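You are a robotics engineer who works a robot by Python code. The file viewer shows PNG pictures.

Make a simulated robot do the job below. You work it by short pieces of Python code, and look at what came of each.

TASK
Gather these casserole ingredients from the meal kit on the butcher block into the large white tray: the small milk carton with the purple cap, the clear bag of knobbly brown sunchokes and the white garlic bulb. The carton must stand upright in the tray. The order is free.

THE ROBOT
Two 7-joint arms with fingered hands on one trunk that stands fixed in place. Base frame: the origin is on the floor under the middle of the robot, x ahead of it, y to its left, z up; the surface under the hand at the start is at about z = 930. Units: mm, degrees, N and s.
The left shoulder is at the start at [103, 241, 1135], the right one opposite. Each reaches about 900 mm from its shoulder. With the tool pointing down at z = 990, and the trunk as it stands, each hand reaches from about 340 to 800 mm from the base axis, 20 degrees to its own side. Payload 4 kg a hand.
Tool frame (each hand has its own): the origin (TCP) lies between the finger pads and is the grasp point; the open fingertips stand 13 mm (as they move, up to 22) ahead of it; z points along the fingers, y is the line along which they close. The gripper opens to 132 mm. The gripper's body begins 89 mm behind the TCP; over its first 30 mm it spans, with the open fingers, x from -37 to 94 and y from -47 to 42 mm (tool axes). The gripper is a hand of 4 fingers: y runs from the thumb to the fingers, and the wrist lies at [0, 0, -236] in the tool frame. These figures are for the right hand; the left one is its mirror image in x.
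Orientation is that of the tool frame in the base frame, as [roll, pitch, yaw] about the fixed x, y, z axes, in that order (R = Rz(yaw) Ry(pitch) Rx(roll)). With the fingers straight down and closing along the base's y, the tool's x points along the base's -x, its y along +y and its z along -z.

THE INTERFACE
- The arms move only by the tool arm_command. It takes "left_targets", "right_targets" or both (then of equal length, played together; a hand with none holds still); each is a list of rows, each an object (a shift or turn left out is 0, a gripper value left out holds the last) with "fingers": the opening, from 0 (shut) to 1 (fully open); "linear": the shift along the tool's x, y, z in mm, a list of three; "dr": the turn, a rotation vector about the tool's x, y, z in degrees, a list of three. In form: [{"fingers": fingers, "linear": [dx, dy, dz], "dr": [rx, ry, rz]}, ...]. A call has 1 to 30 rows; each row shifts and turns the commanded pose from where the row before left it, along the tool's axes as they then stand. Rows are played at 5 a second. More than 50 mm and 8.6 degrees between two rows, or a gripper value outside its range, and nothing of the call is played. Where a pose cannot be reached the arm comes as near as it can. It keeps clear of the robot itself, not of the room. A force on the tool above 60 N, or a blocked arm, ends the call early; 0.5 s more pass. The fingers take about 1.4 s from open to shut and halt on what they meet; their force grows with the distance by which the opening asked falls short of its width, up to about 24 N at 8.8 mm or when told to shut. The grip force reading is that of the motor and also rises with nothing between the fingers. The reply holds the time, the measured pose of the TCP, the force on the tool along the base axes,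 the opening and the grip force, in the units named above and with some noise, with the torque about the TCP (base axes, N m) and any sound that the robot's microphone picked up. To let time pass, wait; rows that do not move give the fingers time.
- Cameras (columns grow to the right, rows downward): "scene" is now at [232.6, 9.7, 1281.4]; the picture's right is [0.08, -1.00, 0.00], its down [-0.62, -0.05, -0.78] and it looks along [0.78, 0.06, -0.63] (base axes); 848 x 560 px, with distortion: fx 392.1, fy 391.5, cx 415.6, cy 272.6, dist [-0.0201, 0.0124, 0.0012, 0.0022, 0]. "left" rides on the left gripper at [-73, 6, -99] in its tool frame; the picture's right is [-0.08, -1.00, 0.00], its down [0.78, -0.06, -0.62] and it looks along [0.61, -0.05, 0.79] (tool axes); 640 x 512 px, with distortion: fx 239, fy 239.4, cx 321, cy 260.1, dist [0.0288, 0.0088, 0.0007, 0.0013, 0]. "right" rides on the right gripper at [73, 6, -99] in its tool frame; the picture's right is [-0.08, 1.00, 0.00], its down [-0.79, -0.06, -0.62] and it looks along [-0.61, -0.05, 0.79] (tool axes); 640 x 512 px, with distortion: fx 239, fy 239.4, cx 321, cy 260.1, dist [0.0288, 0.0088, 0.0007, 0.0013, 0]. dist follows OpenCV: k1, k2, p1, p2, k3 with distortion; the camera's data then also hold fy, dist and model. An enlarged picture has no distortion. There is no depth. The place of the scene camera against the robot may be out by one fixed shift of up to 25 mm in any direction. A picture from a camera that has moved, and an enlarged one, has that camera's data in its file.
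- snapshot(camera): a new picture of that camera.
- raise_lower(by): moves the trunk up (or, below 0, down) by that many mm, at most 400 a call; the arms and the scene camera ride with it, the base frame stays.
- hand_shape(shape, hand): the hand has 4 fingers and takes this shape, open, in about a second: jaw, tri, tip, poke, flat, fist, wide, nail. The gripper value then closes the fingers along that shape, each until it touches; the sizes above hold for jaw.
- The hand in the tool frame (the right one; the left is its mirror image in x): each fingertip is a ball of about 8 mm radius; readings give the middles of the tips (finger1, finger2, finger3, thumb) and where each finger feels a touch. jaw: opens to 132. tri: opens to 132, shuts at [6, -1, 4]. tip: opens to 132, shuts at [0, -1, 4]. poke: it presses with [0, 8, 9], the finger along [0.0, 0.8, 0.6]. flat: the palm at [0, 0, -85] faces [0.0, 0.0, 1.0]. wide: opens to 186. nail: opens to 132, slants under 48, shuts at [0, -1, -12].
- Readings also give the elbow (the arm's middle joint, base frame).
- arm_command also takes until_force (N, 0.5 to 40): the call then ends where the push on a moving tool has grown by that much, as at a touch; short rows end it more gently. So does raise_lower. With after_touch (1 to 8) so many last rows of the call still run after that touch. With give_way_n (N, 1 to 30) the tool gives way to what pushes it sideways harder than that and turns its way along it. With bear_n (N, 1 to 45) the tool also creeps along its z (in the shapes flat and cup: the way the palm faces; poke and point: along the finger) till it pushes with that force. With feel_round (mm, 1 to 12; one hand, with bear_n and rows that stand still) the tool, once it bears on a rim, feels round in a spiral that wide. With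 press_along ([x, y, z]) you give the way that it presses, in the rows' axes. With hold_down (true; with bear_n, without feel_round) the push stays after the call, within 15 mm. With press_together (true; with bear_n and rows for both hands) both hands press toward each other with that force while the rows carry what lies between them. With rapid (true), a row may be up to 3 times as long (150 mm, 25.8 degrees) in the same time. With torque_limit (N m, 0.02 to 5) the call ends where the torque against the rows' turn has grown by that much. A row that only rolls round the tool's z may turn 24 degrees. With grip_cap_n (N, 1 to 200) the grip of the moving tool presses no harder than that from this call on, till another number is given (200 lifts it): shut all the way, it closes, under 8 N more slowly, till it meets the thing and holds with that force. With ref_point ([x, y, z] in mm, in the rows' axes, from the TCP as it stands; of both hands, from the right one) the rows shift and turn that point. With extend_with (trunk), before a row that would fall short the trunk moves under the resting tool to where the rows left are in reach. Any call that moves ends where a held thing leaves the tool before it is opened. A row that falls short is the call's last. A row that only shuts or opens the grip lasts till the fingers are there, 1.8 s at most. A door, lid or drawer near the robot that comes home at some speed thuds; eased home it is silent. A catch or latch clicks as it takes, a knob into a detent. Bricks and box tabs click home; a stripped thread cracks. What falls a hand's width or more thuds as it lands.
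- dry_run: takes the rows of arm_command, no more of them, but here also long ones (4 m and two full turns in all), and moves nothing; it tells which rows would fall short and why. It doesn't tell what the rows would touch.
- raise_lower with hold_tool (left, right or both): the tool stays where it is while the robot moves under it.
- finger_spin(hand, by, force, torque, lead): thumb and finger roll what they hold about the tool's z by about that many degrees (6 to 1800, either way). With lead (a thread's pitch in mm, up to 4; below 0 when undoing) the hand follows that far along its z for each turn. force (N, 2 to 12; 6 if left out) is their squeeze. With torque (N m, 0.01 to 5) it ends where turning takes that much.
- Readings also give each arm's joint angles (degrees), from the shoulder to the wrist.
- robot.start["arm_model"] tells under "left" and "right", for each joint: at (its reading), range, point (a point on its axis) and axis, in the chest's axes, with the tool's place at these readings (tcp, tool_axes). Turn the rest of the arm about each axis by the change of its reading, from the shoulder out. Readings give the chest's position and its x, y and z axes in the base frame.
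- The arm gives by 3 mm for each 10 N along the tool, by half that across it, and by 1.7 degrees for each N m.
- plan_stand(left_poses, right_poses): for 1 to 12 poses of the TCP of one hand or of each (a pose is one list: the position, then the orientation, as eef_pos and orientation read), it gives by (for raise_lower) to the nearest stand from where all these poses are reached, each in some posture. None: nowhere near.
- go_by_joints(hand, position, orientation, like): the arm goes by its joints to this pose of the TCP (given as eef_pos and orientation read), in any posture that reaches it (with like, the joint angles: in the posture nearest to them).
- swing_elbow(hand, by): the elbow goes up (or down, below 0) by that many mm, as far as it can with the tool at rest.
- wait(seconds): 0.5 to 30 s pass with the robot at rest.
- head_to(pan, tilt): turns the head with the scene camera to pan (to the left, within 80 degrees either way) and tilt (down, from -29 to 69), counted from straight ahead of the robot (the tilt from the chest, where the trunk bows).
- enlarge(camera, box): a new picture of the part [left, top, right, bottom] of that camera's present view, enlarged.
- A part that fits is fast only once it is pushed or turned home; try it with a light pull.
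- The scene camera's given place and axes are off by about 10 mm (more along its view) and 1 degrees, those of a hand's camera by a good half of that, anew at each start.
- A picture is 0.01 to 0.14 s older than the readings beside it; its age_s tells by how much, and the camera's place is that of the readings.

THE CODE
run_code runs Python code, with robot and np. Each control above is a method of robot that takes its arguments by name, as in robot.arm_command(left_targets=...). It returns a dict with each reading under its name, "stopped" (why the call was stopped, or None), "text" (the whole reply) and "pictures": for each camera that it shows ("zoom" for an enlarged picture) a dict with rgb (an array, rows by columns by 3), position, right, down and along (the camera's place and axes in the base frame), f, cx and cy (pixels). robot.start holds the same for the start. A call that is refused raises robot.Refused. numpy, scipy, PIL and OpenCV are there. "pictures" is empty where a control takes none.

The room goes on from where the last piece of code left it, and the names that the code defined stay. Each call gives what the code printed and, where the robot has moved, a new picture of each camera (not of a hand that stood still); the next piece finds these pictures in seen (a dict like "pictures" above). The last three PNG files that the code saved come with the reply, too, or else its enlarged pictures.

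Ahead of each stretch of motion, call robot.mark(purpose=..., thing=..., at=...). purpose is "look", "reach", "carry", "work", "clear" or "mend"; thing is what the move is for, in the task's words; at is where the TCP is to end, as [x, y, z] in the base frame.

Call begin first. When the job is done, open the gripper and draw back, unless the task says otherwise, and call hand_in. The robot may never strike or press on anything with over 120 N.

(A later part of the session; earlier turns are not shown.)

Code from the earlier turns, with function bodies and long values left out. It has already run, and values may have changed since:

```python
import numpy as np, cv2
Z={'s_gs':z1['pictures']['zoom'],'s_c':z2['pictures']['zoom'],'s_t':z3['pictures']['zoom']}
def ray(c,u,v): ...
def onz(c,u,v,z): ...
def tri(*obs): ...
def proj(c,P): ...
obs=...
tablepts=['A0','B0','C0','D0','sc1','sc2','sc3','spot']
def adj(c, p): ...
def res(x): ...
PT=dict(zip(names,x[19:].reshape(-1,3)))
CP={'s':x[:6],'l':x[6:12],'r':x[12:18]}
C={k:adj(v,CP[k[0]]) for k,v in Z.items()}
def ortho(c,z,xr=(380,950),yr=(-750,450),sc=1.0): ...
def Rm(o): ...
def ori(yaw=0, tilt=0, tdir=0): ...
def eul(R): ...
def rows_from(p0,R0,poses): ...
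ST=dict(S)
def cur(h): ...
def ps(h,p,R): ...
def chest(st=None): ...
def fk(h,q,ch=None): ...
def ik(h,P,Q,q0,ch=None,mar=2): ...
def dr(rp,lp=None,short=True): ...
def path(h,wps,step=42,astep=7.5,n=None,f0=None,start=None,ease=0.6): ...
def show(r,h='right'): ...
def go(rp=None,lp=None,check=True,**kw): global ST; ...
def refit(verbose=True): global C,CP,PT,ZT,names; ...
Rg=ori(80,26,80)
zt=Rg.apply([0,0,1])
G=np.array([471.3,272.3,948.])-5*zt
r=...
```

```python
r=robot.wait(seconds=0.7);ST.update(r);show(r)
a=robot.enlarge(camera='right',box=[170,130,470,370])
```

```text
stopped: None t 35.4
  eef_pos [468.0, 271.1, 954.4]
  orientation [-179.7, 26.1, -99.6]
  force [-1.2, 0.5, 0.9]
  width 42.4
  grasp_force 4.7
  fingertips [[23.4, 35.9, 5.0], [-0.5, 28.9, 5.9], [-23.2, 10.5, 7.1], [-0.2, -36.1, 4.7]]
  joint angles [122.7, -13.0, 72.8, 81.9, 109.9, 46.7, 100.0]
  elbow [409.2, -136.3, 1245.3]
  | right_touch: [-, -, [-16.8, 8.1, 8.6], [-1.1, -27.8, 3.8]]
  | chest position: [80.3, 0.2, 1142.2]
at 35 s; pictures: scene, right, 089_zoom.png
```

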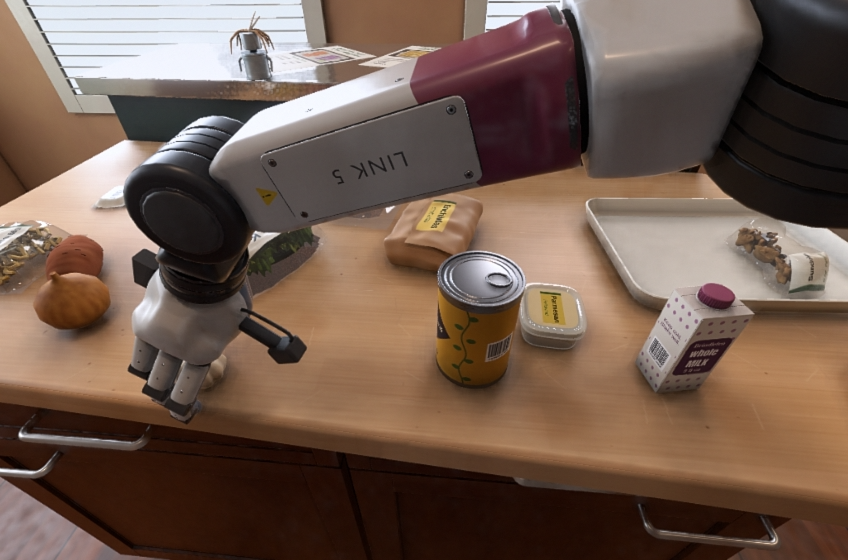

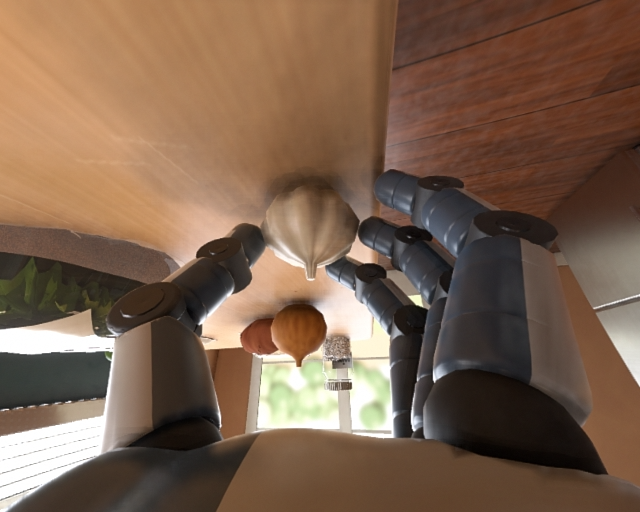

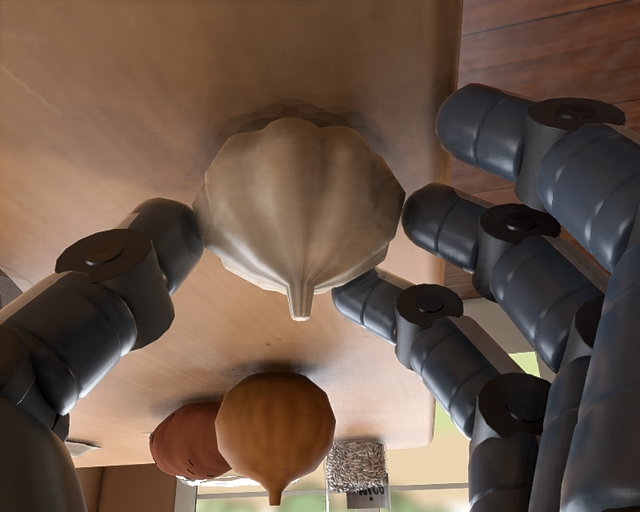

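```python
r=robot.wait(seconds=0.7);ST.update(r);show(r)
a=robot.enlarge(camera='right',box=[170,130,470,370])
b=robot.enlarge(camera='left',box=[390,140,510,240])
```

```text
stopped: None t 36.1
  eef_pos [466.8, 271.0, 953.9]
  orientation [-179.9, 26.2, -99.7]
  force [-3.2, 0.1, 1.2]
  width 40.4
  grasp_force 12.2
  fingertips [[23.0, 34.5, 5.3], [-0.2, 29.5, 4.4], [-23.3, 8.5, 5.0], [0.4, -32.8, 2.5]]
  joint angles [122.7, -13.0, 72.8, 81.9, 110.0, 46.7, 100.1]
  elbow [409.2, -136.3, 1245.3]
  | right_touch: [[25.7, 35.4, 15.0], [-0.2, 23.2, 4.8], [-17.6, 6.9, 10.8], [0.7, -26.3, 3.0]]
  | chest position: [80.2, 0.2, 1142.2]
at 36 s; pictures: scene, 092_zoom.png, 093_zoom.png
```

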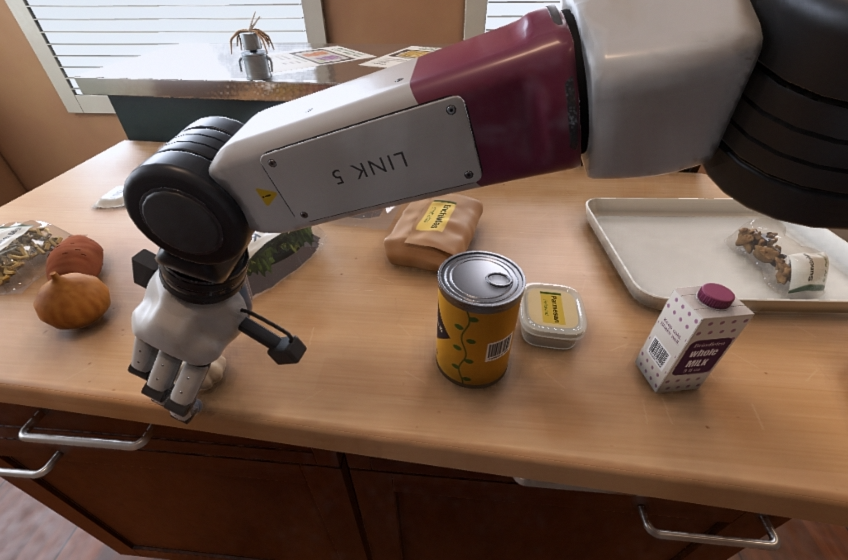

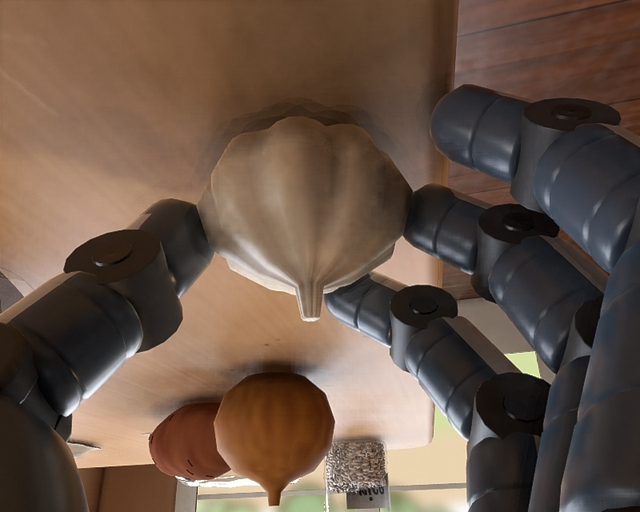

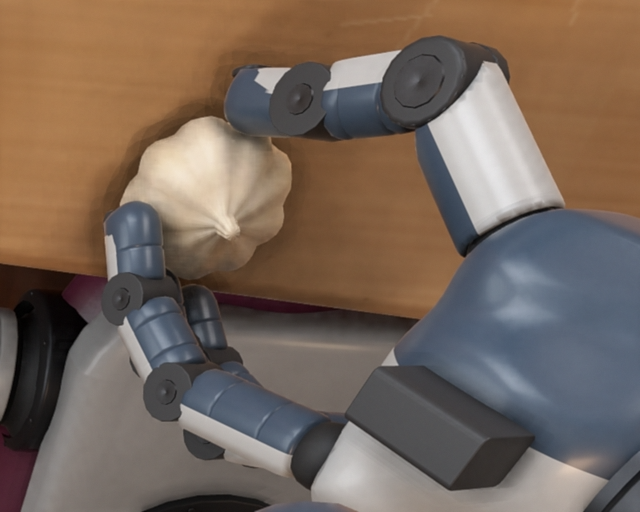

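```python
robot.mark(purpose='carry',thing='white garlic bulb',at=[775,-295,956])
p,R=cur('right')
r=go([(p+[0.05*z,-0.25*z,z],R) for z in (2,5,10,18,30,42,50)])
a=robot.enlarge(camera='right',box=[170,130,470,370])
```

```text
stopped: None t 37.9
  eef_pos [473.0, 257.6, 1002.9]
  orientation [-179.7, 26.1, -99.7]
  force [0.0, -0.6, -0.1]
  width 38.9
  grasp_force 8.3
  fingertips [[22.2, 30.0, 4.0], [-0.2, 28.0, 4.3], [-23.0, 7.7, 4.6], [0.2, -33.7, 2.8]]
  joint angles [126.0, -9.7, 77.0, 82.4, 113.2, 51.6, 97.5]
  elbow [407.9, -154.9, 1270.6]
  | right_touch: [-, [-0.3, 22.0, 4.8], [-18.4, 5.9, 10.4], [0.1, -25.6, 4.5]]
  | right joints allow a turn about the tool's z of: [80.0, -270.0]
  | chest position: [80.5, 0.2, 1142.1]
at 38 s; pictures: scene, right, 097_zoom.png
```

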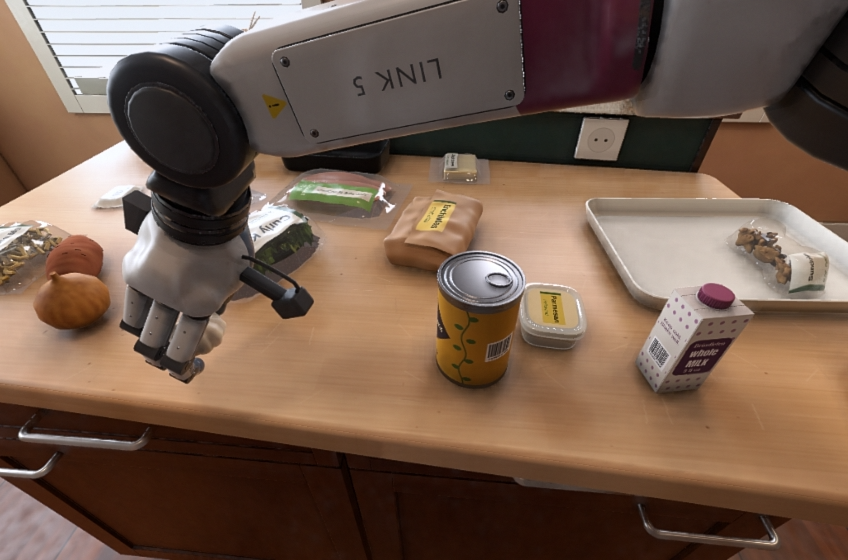

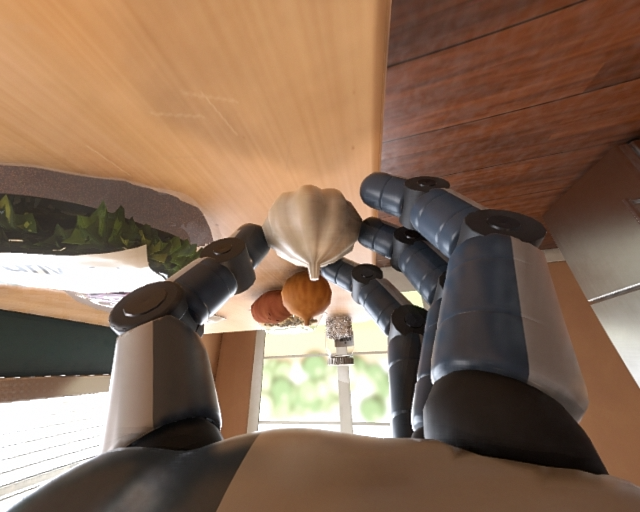

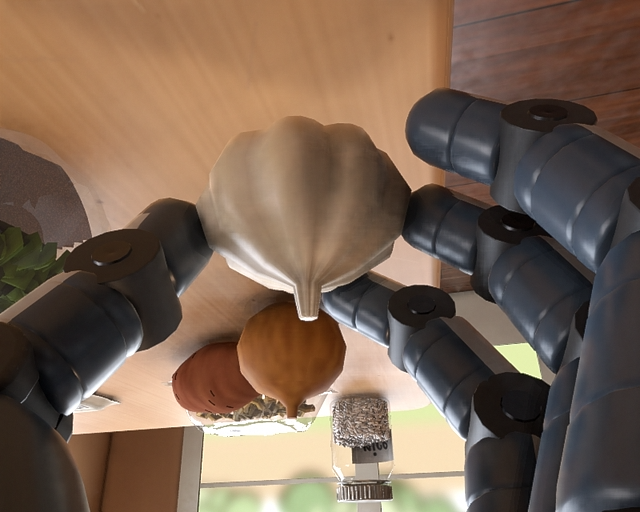

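```python
robot.mark(purpose='carry',thing='white garlic bulb',at=[778,-292,957])
Rp=ori(0,23,0)
rp=path('right',[([478,215,1085],ori(79,26,79)),([540,30,1125],ori(58,25,58)),([690,-190,1105],ori(20,24,20)),([765,-280,1035],ori(3,23,3)),([778,-292,975],Rp)],step=34,astep=6.5)
print(len(rp))
r=go(rp)
```

```text
25
stopped: None t 43.4
  eef_pos [777.8, -292.1, 975.5]
  orientation [-180.0, 22.8, -179.9]
  force [-0.4, -0.5, -0.4]
  width 37.1
  grasp_force 8.0
  fingertips [[23.3, 27.9, 3.4], [-0.2, 28.0, 4.3], [-22.5, 7.1, 6.3], [0.1, -33.2, 3.1]]
  joint angles [124.1, 31.2, 55.2, 64.7, 106.4, 58.7, 118.9]
  elbow [392.1, -396.9, 1239.6]
  | right_touch: [-, [0.3, 23.1, 4.5], [-17.5, 6.3, 10.5], [-0.1, -25.0, 4.5]]
  | right joints allow a turn about the tool's z of: [50.0, -290.0]
  | chest position: [80.6, 0.2, 1142.1]
at 43 s; pictures: scene, right
```

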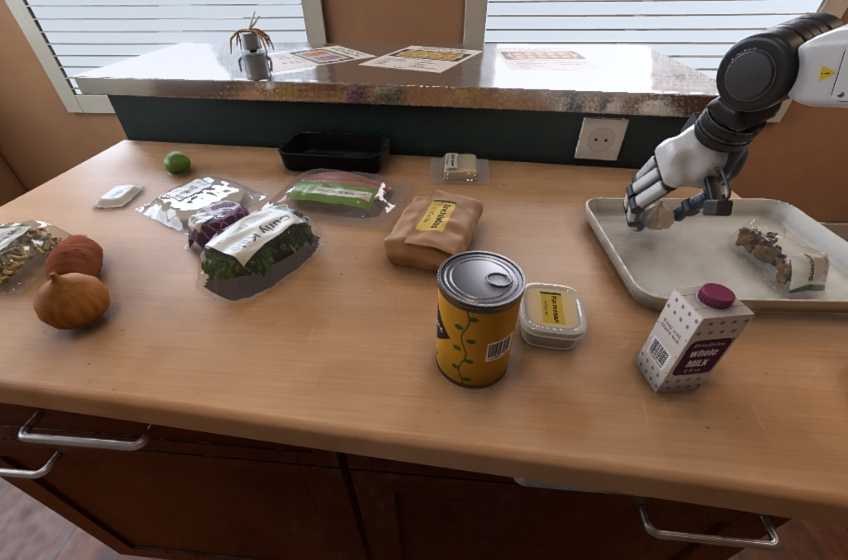

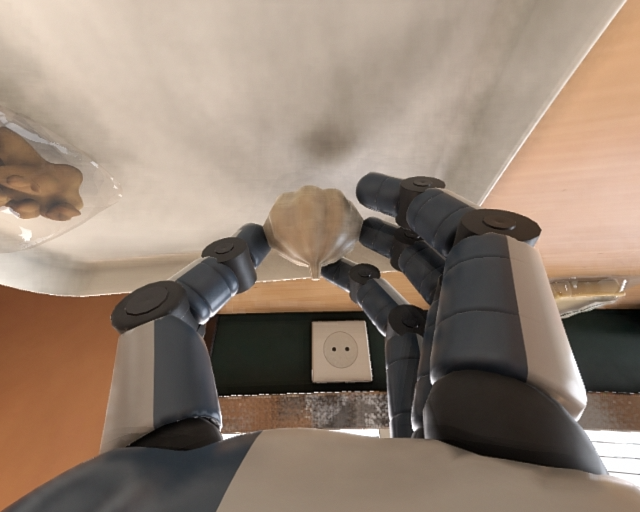

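```python
robot.mark(purpose='carry',thing='white garlic bulb',at=[778,-294,956])
r=go([([778,-294,z],Rp) for z in (970,965,961,958,956,954,952.5,951)],until_force=2)
if r and r['right_eef_pos'][2]<960:
    robot.mark(purpose='clear',thing='white garlic bulb',at=[778,-294,960])
    p,R=cur('right')
    r=go([(p+[0,0,z],R,f) for z,f in [(0,.36),(0.5,.44),(1,.54),(2,.62),(3,.66),(3,.66)]])
```

```text
stopped: stopped in row 6 (right hand): the force on the tool changed by as much as was asked; the commanded pose now lies on the row's line, as far along as the tool got t 45.2
  eef_pos [777.3, -292.0, 959.2]
  orientation [-180.0, 22.8, -179.9]
  force [-0.2, -0.3, -0.4]
  width 37.7
  grasp_force 9.0
  fingertips [[22.8, 26.9, 3.7], [-0.2, 28.0, 4.3], [-22.5, 7.1, 6.3], [0.1, -33.2, 3.1]]
  joint angles [122.9, 31.6, 54.6, 65.5, 105.6, 56.9, 119.6]
  elbow [392.7, -400.4, 1230.5]
  | right_touch: [-, [-0.3, 22.5, 4.5], [-18.0, 6.2, 10.5], [-0.1, -25.5, 3.4]]
  | right joints allow a turn about the tool's z of: [50.0, -290.0]
  | chest position: [80.4, 0.2, 1142.1]
  | stopped in row 6 (right hand): the force on the tool changed by as much as was asked; the commanded pose now lies on the row's line, as far along as the tool got
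stopped: None t 48.7
  eef_pos [774.6, -292.1, 961.6]
  orientation [-180.0, 22.8, -179.9]
  force [-0.8, 0.2, 0.2]
  width 83.8
  grasp_force 0.0
  fingertips [[23.2, 51.3, 4.9], [0.2, 51.0, 5.1], [-22.5, 50.3, 5.5], [-0.2, -53.5, 4.7]]
  joint angles [123.5, 32.0, 54.5, 66.3, 105.5, 57.1, 120.0]
  elbow [391.5, -400.8, 1232.2]
  | right joints allow a turn about the tool's z of: [50.0, -290.0]
  | chest position: [80.5, 0.2, 1142.1]
at 49 s; pictures: scene, right
```

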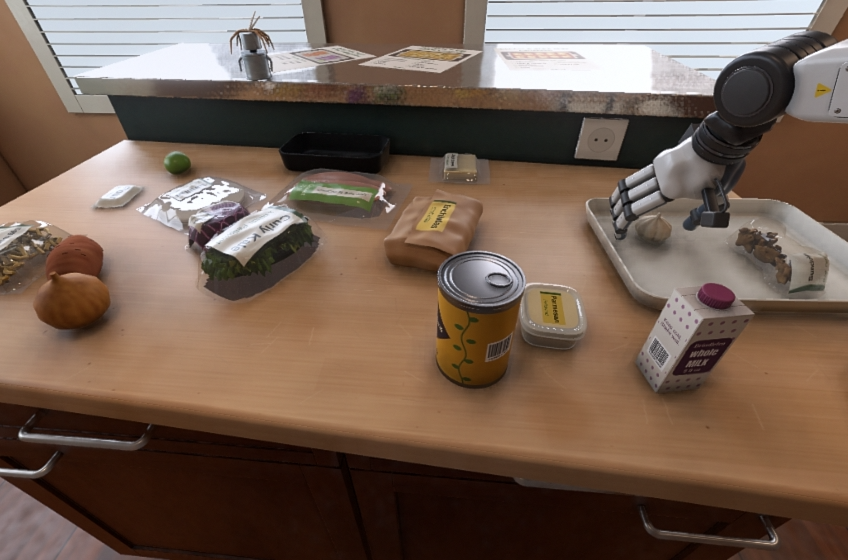

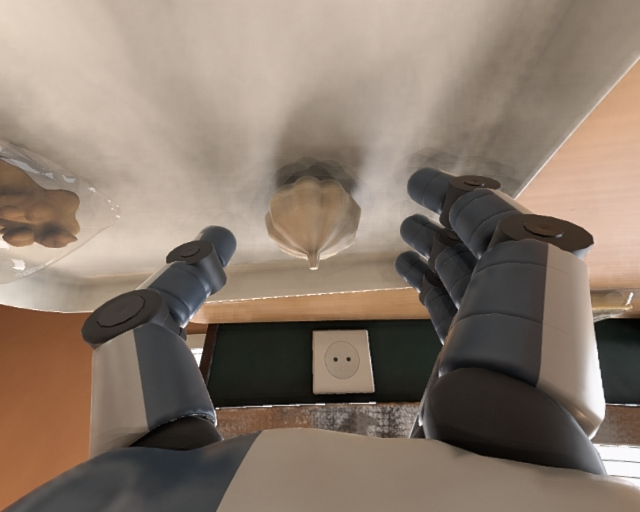

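```python
Rc=ori(11.5)
cc=np.mean([PT[n] for n in 'ABCD'],axis=0);print(cc)
robot.mark(purpose='reach',thing='milk carton with the purple cap',at=[513,-218,1000])
rp=path('right',[([760,-292,1025],ori(1,21,1),0.7),([650,-257,1100],ori(7,10,7),0.7),([540,-224,1102],ori(11,1,11),0.7),([513,-218,1075],Rc,0.7)],step=38,f0=0.66)
print(len(rp))
r=go(rp)
Z['r_c2']=robot.enlarge(camera='right',box=[220,90,420,290])['pictures']['zoom']
C['r_c2']=adj(Z['r_c2'],CP['r'])
for n in ['A','B','C','D','A0','B0']:print(n,proj(C['r_c2'],PT[n]).round(0))
```

```text
[ 512.93194196 -217.97606377 1035.24906069]
12
stopped: None t 51.6
  eef_pos [512.9, -217.1, 1073.7]
  orientation [-179.5, 0.2, -168.8]
  force [0.0, 0.7, -0.1]
  width 90.7
  grasp_force 0.0
  fingertips [[22.4, 54.4, 4.9], [0.3, 53.5, 5.5], [-22.5, 54.0, 4.2], [0.1, -56.1, 4.1]]
  joint angles [148.7, 41.9, 57.5, 106.1, 122.3, 84.1, 131.3]
  elbow [301.9, -448.0, 1328.7]
  | right joints allow a turn about the tool's z of: [60.0, -310.0]
  | chest position: [80.4, 0.2, 1142.1]
A [[408. 212.]]
B [[199. 227.]]
C [[229. 376.]]
D [[407. 365.]]
A0 [[378. 112.]]
B0 [[249. 121.]]
at 52 s; pictures: scene, right, 109_zoom.png
```

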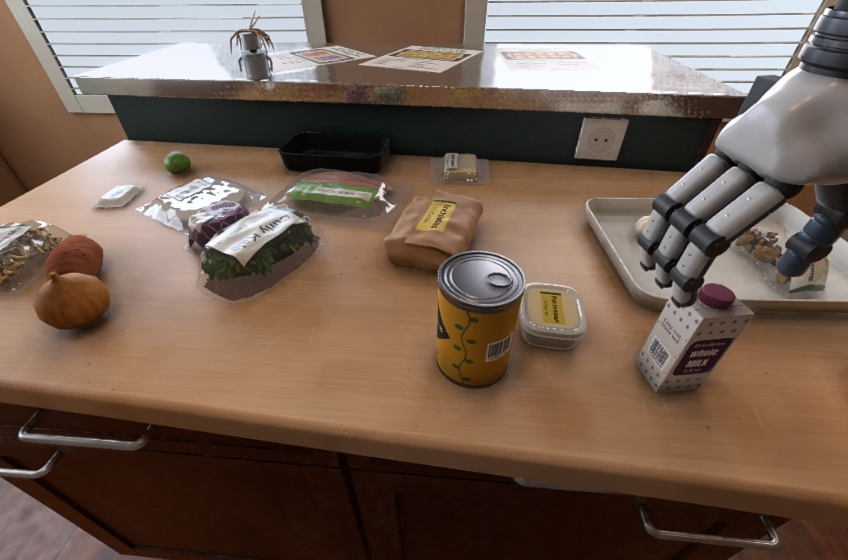

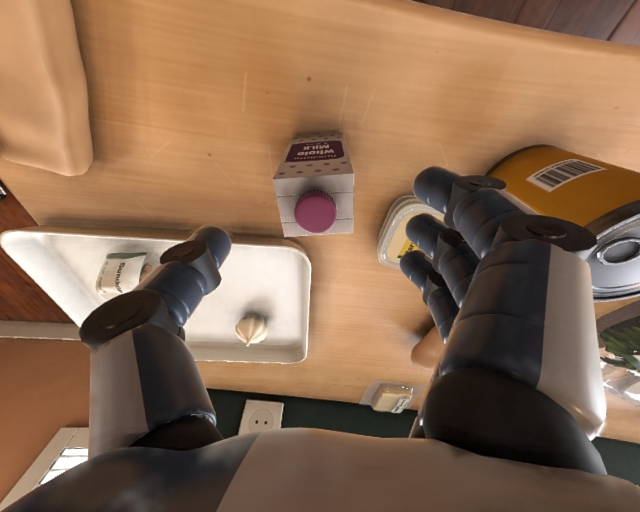

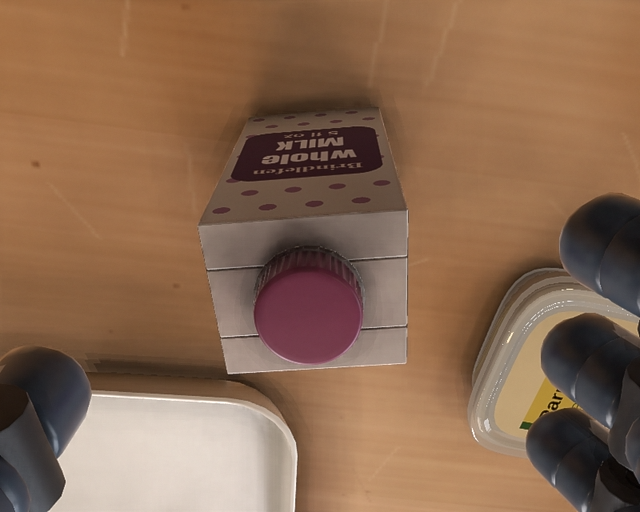

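```python
robot.mark(purpose='reach',thing='milk carton with the purple cap',at=[512.5,-217.3,1000])
r=go(path('right',[([512.5,-217.3,1035],Rc,0.64),([512.5,-217.3,1000],Rc,0.56)],step=20,f0=0.7))
if r and not r['stopped']:
    r=robot.arm_command(right_targets=[{'fingers':0.0}]+[{}]*6,grip_cap_n=14);ST.update(r);show(r)
a=robot.enlarge(camera='right',box=[170,130,470,400])
```

```text
stopped: None t 53.2
  eef_pos [513.8, -214.9, 1000.8]
  orientation [179.9, 0.1, -168.3]
  force [-0.2, -0.1, -0.6]
  width 75.1
  grasp_force 0.1
  fingertips [[22.9, 45.5, 5.2], [0.2, 43.7, 5.0], [-22.9, 44.8, 5.2], [0.2, -48.1, 4.6]]
  joint angles [141.9, 43.0, 54.9, 110.9, 115.4, 76.0, 134.0]
  elbow [316.8, -457.6, 1298.7]
  | right joints allow a turn about the tool's z of: [70.0, -310.0]
  | chest position: [81.4, 1.0, 1142.5]
stopped: None t 55.9
  eef_pos [513.6, -214.9, 1001.0]
  orientation [179.9, 0.1, -168.3]
  force [-0.5, -0.8, -0.2]
  width 41.6
  grasp_force 13.9
  fingertips [[22.9, 26.7, 5.4], [0.5, 26.9, 4.3], [-23.6, 25.2, 4.8], [-0.1, -32.1, 2.6]]
  joint angles [142.0, 43.1, 54.9, 111.0, 115.5, 76.0, 134.0]
  elbow [316.7, -456.9, 1300.3]
  | right_touch: [[22.2, 20.4, 5.5], [0.2, 20.7, 4.8], [-18.1, 21.1, 5.0], [-0.1, -24.7, 2.7]]
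  | right joints allow a turn about the tool's z of: [70.0, -310.0]
  | chest position: [81.5, 1.0, 1142.5]
at 56 s; pictures: scene, right, 114_zoom.png
```

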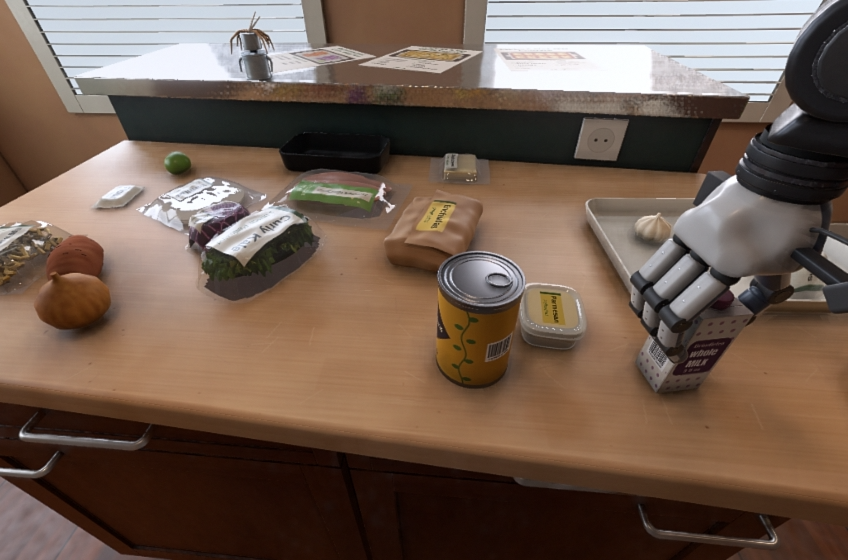

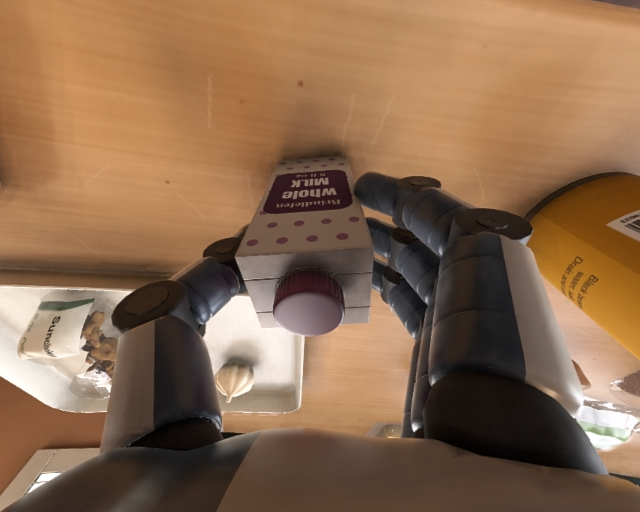

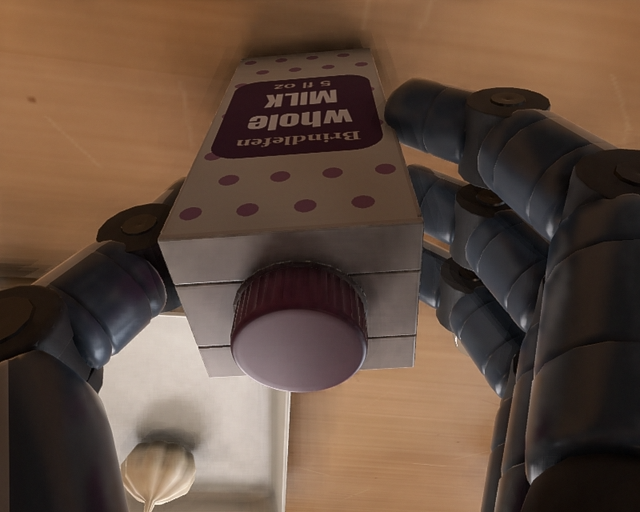

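```python
robot.mark(purpose='carry',thing='milk carton with the purple cap',at=[688,-295,1004])
p,R=cur('right')
rp=path('right',[(p+[2,-1,35],Rc),([570,-241,1068],Rc),([665,-284,1062],Rc),([688,-295,1022],Rc)],step=22)
print(len(rp));print(np.array([q[0] for q in rp]).round(0))
r=go(rp)
a=robot.enlarge(camera='right',box=[170,130,470,400])
c=a['pictures']['zoom']
```

```text
14
[[ 514. -215. 1008.]
 [ 514. -215. 1024.]
 [ 520. -218. 1044.]
 [ 535. -225. 1057.]
 [ 553. -233. 1065.]
 [ 572. -242. 1068.]
 [ 591. -251. 1068.]
 [ 611. -259. 1067.]
 [ 630. -268. 1066.]
 [ 650. -277. 1064.]
 [ 669. -286. 1060.]
 [ 680. -291. 1044.]
 [ 686. -294. 1029.]
 [ 688. -295. 1022.]]
stopped: None t 59.1
  eef_pos [689.3, -295.6, 1019.7]
  orientation [179.7, -0.1, -168.7]
  force [-0.7, 1.5, -1.3]
  width 41.6
  grasp_force 14.1
  fingertips [[22.9, 26.7, 5.4], [0.5, 26.9, 4.3], [-23.6, 25.2, 4.8], [-0.1, -32.1, 2.6]]
  joint angles [128.2, 29.7, 56.0, 59.5, 120.1, 86.0, 100.4]
  elbow [386.2, -388.0, 1263.4]
  | right_touch: [[22.2, 21.4, 4.7], [0.7, 21.0, 4.7], [-17.7, 21.2, 5.2], [0.2, -25.1, 2.8]]
  | right joints allow a turn about the tool's z of: [90.0, -270.0]
  | chest position: [81.6, 0.9, 1142.5]
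at 59 s; pictures: scene, right, 118_zoom.png
```

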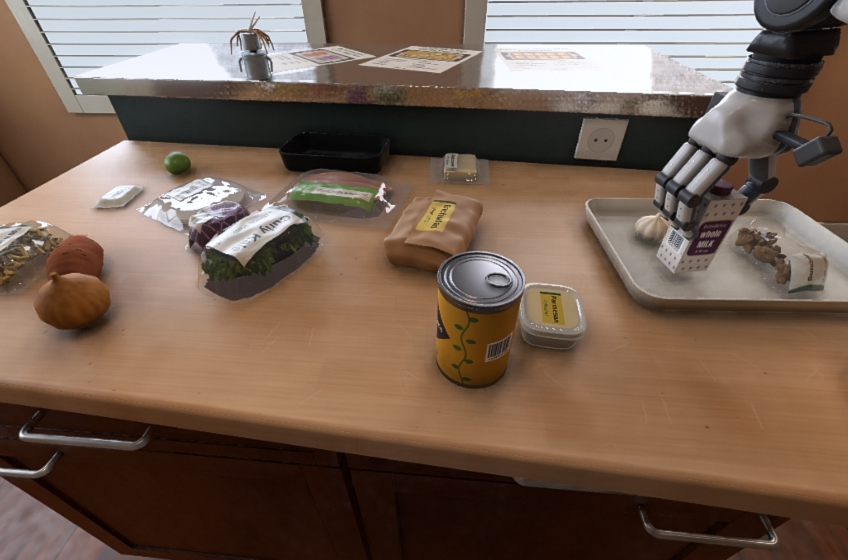

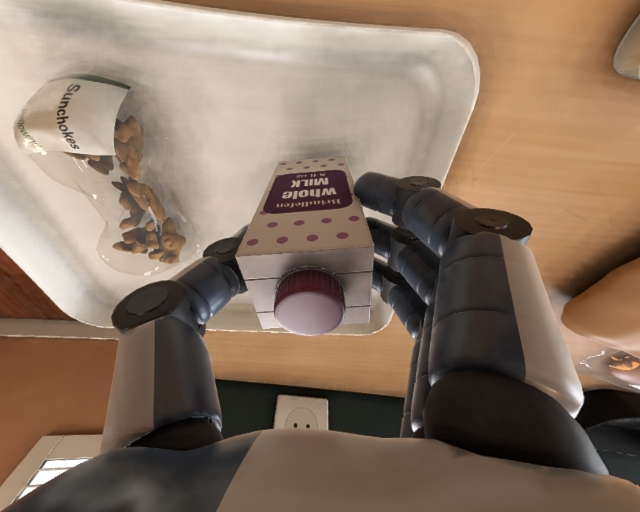

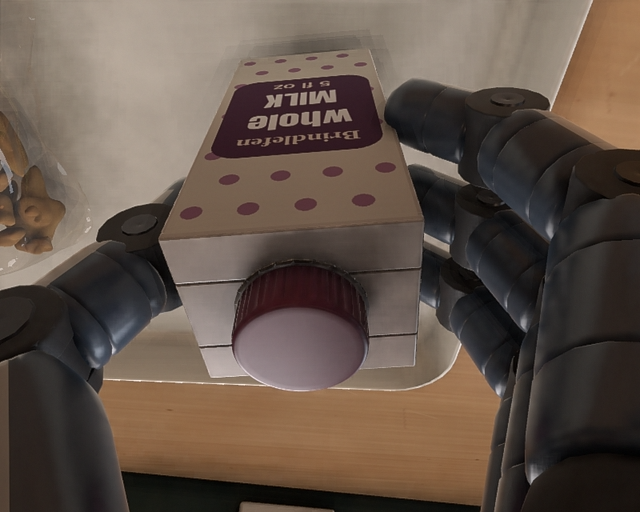

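```python
robot.mark(purpose='carry',thing='milk carton with the purple cap',at=[689,-295.5,1004])
r=go([([689,-295.5,z],Rc) for z in (1015,1011,1008,1006,1004.5,1003,1001.5,1000,998.5)],until_force=3)
```

```text
stopped: stopped in row 8 (right hand): the force on the tool changed by as much as was asked; the commanded pose now lies on the row's line, as far along as the tool got t 61.3
  eef_pos [689.1, -296.8, 1004.1]
  orientation [-179.8, 0.0, -168.3]
  force [-0.5, -0.1, -0.7]
  width 41.6
  grasp_force 14.0
  fingertips [[22.9, 26.7, 5.4], [0.5, 26.9, 4.3], [-23.6, 25.2, 4.8], [-0.1, -32.1, 2.6]]
  joint angles [127.4, 30.3, 55.5, 61.2, 119.3, 84.2, 100.8]
  elbow [386.8, -395.4, 1256.4]
  | right_touch: [[21.3, 20.9, 4.6], [0.0, 20.7, 5.4], [-18.4, 20.8, 4.9], [-0.3, -25.0, 3.0]]
  | right joints allow a turn about the tool's z of: [90.0, -270.0]
  | chest position: [81.3, 1.0, 1142.5]
  | stopped in row 8 (right hand): the force on the tool changed by as much as was asked; the commanded pose now lies on the row's line, as far along as the tool got
at 61 s; pictures: scene, right
```

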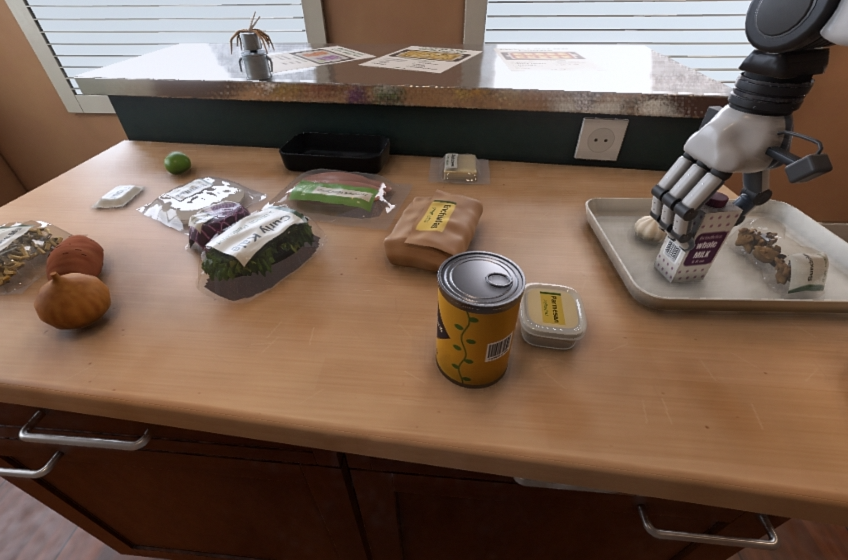

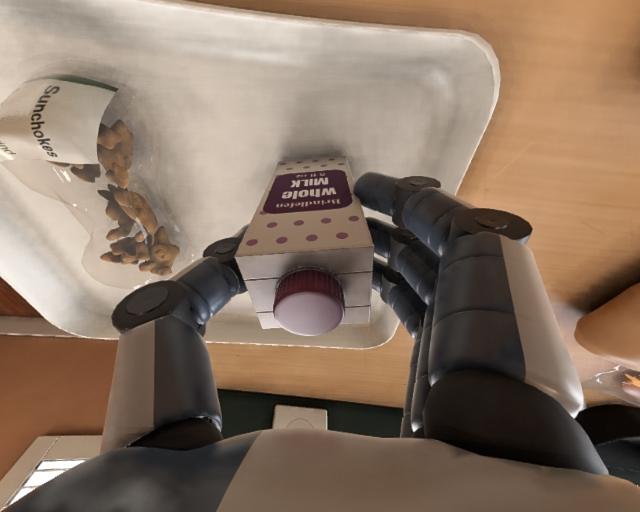

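```python
robot.mark(purpose='clear',thing='milk carton with the purple cap',at=[540,-330,1150])
r=robot.arm_command(right_targets=[{'fingers':f} for f in (.38,.46,.56,.66,.74,.76)],grip_cap_n=200);ST.update(r);show(r)
if r['right_width']>80:
    p,R=cur('right')
    rp=path('right',[(p+[-3,-1,70],R,0.85),([640,-308,1130],ori(9),1.0),([540,-330,1150],ori(4),1.0)],step=34,f0=0.76)
    r=go(rp)
a=robot.enlarge(camera='scene',box=[570,150,848,335])
b=robot.enlarge(camera='right',box=[170,140,470,340])
```

```text
stopped: None t 64.9
  eef_pos [688.8, -296.3, 1003.8]
  orientation [-179.8, 0.0, -168.3]
  force [-0.5, 0.3, 0.2]
  width 99.3
  grasp_force 0.1
  fingertips [[23.4, 56.3, 5.8], [-0.1, 57.9, 6.0], [-22.9, 58.0, 6.3], [0.0, -59.0, 3.9]]
  joint angles [127.4, 30.2, 55.5, 61.3, 119.3, 84.1, 100.9]
  elbow [386.8, -390.8, 1259.8]
  | right joints allow a turn about the tool's z of: [90.0, -270.0]
  | chest position: [81.4, 1.0, 1142.5]
stopped: None t 67.4
  eef_pos [540.5, -328.6, 1148.3]
  orientation [179.9, 0.3, -176.0]
  force [-0.7, -0.8, 0.5]
  width 131.8
  grasp_force 0.0
  fingertips [[23.1, 74.0, 5.2], [-1.0, 74.2, 4.5], [-23.0, 73.3, 5.4], [0.0, -76.4, 3.6]]
  joint angles [154.4, 48.0, 54.5, 89.9, 122.6, 97.3, 119.3]
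  elbow [263.9, -481.2, 1324.9]
  | right joints allow a turn about the tool's z of: [60.0, -300.0]
  | chest position: [81.4, 0.9, 1142.5]
at 67 s; pictures: scene, right, 126_zoom.png, 127_zoom.png
```

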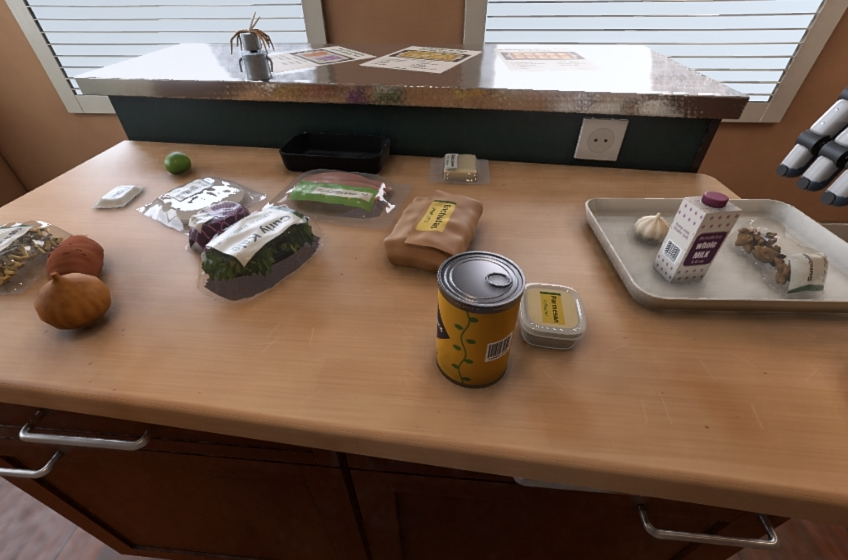

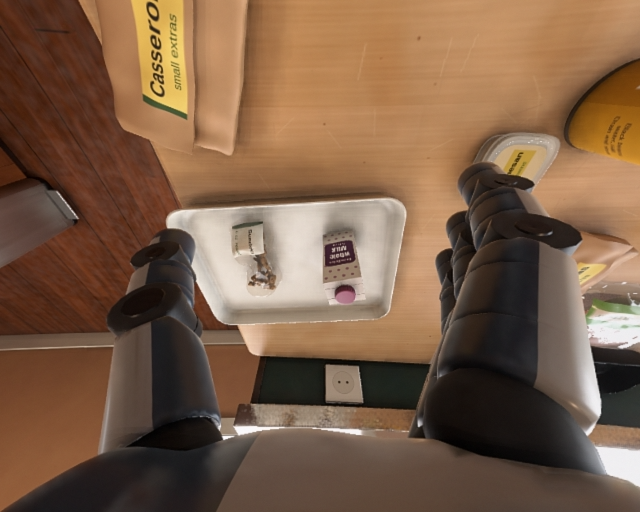

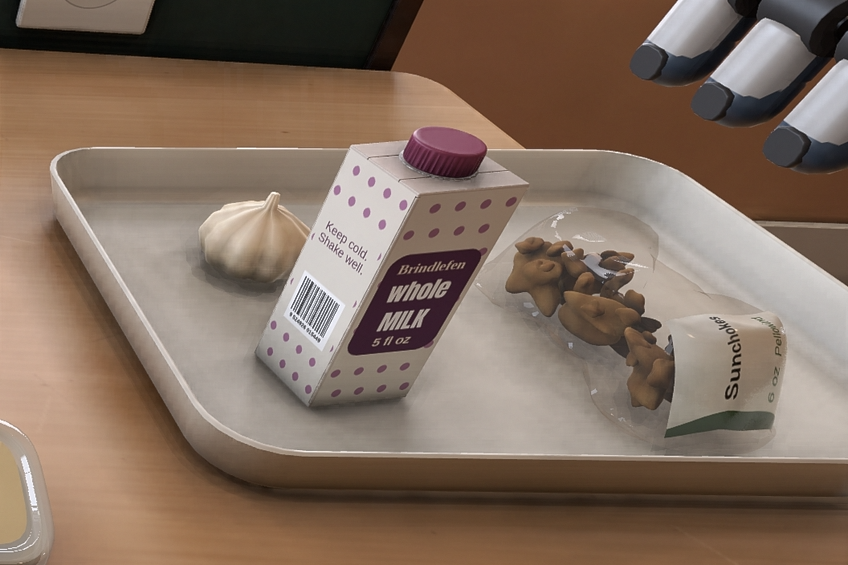

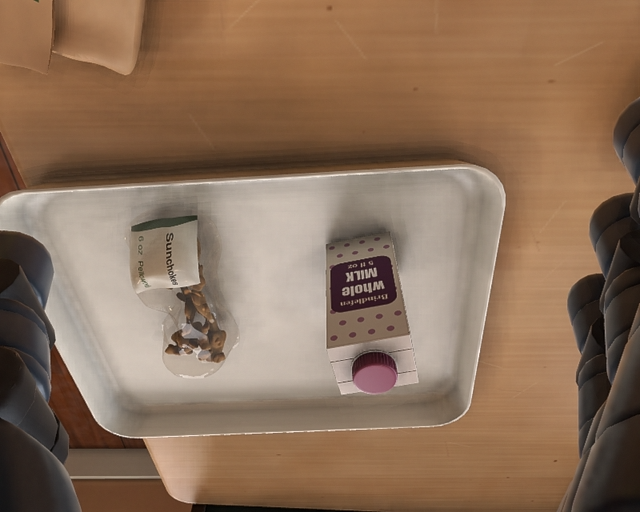

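```python
sa=adj(a['pictures']['zoom'],CP['s']);rb=adj(b['pictures']['zoom'],CP['r'])
for n,s1,r1,s0,r0 in [('A',(417,195),(410,337),(310,406),(390,232)),('B',(529,183),(328,348),(405,398),(326,243))]:
    t=tri((sa,*s1),(rb,*r1))[0];o=tri((sa,*s0),(rb,*r0))[0];d=t-o
    print(n,t,o,'lean',round(np.degrees(np.arccos(d[2]/np.linalg.norm(d))),1))
```

```text
A [ 665.2 -281.  1037.8] [ 662.8 -280.7  932.3] lean 1.3
B [ 673.4 -325.6 1038.9] [ 672.9 -325.7  930.7] lean 0.3
at 67 s; pictures: none, as the robot has not moved
```

Request:
hand_in()

```text
Handed in.
```

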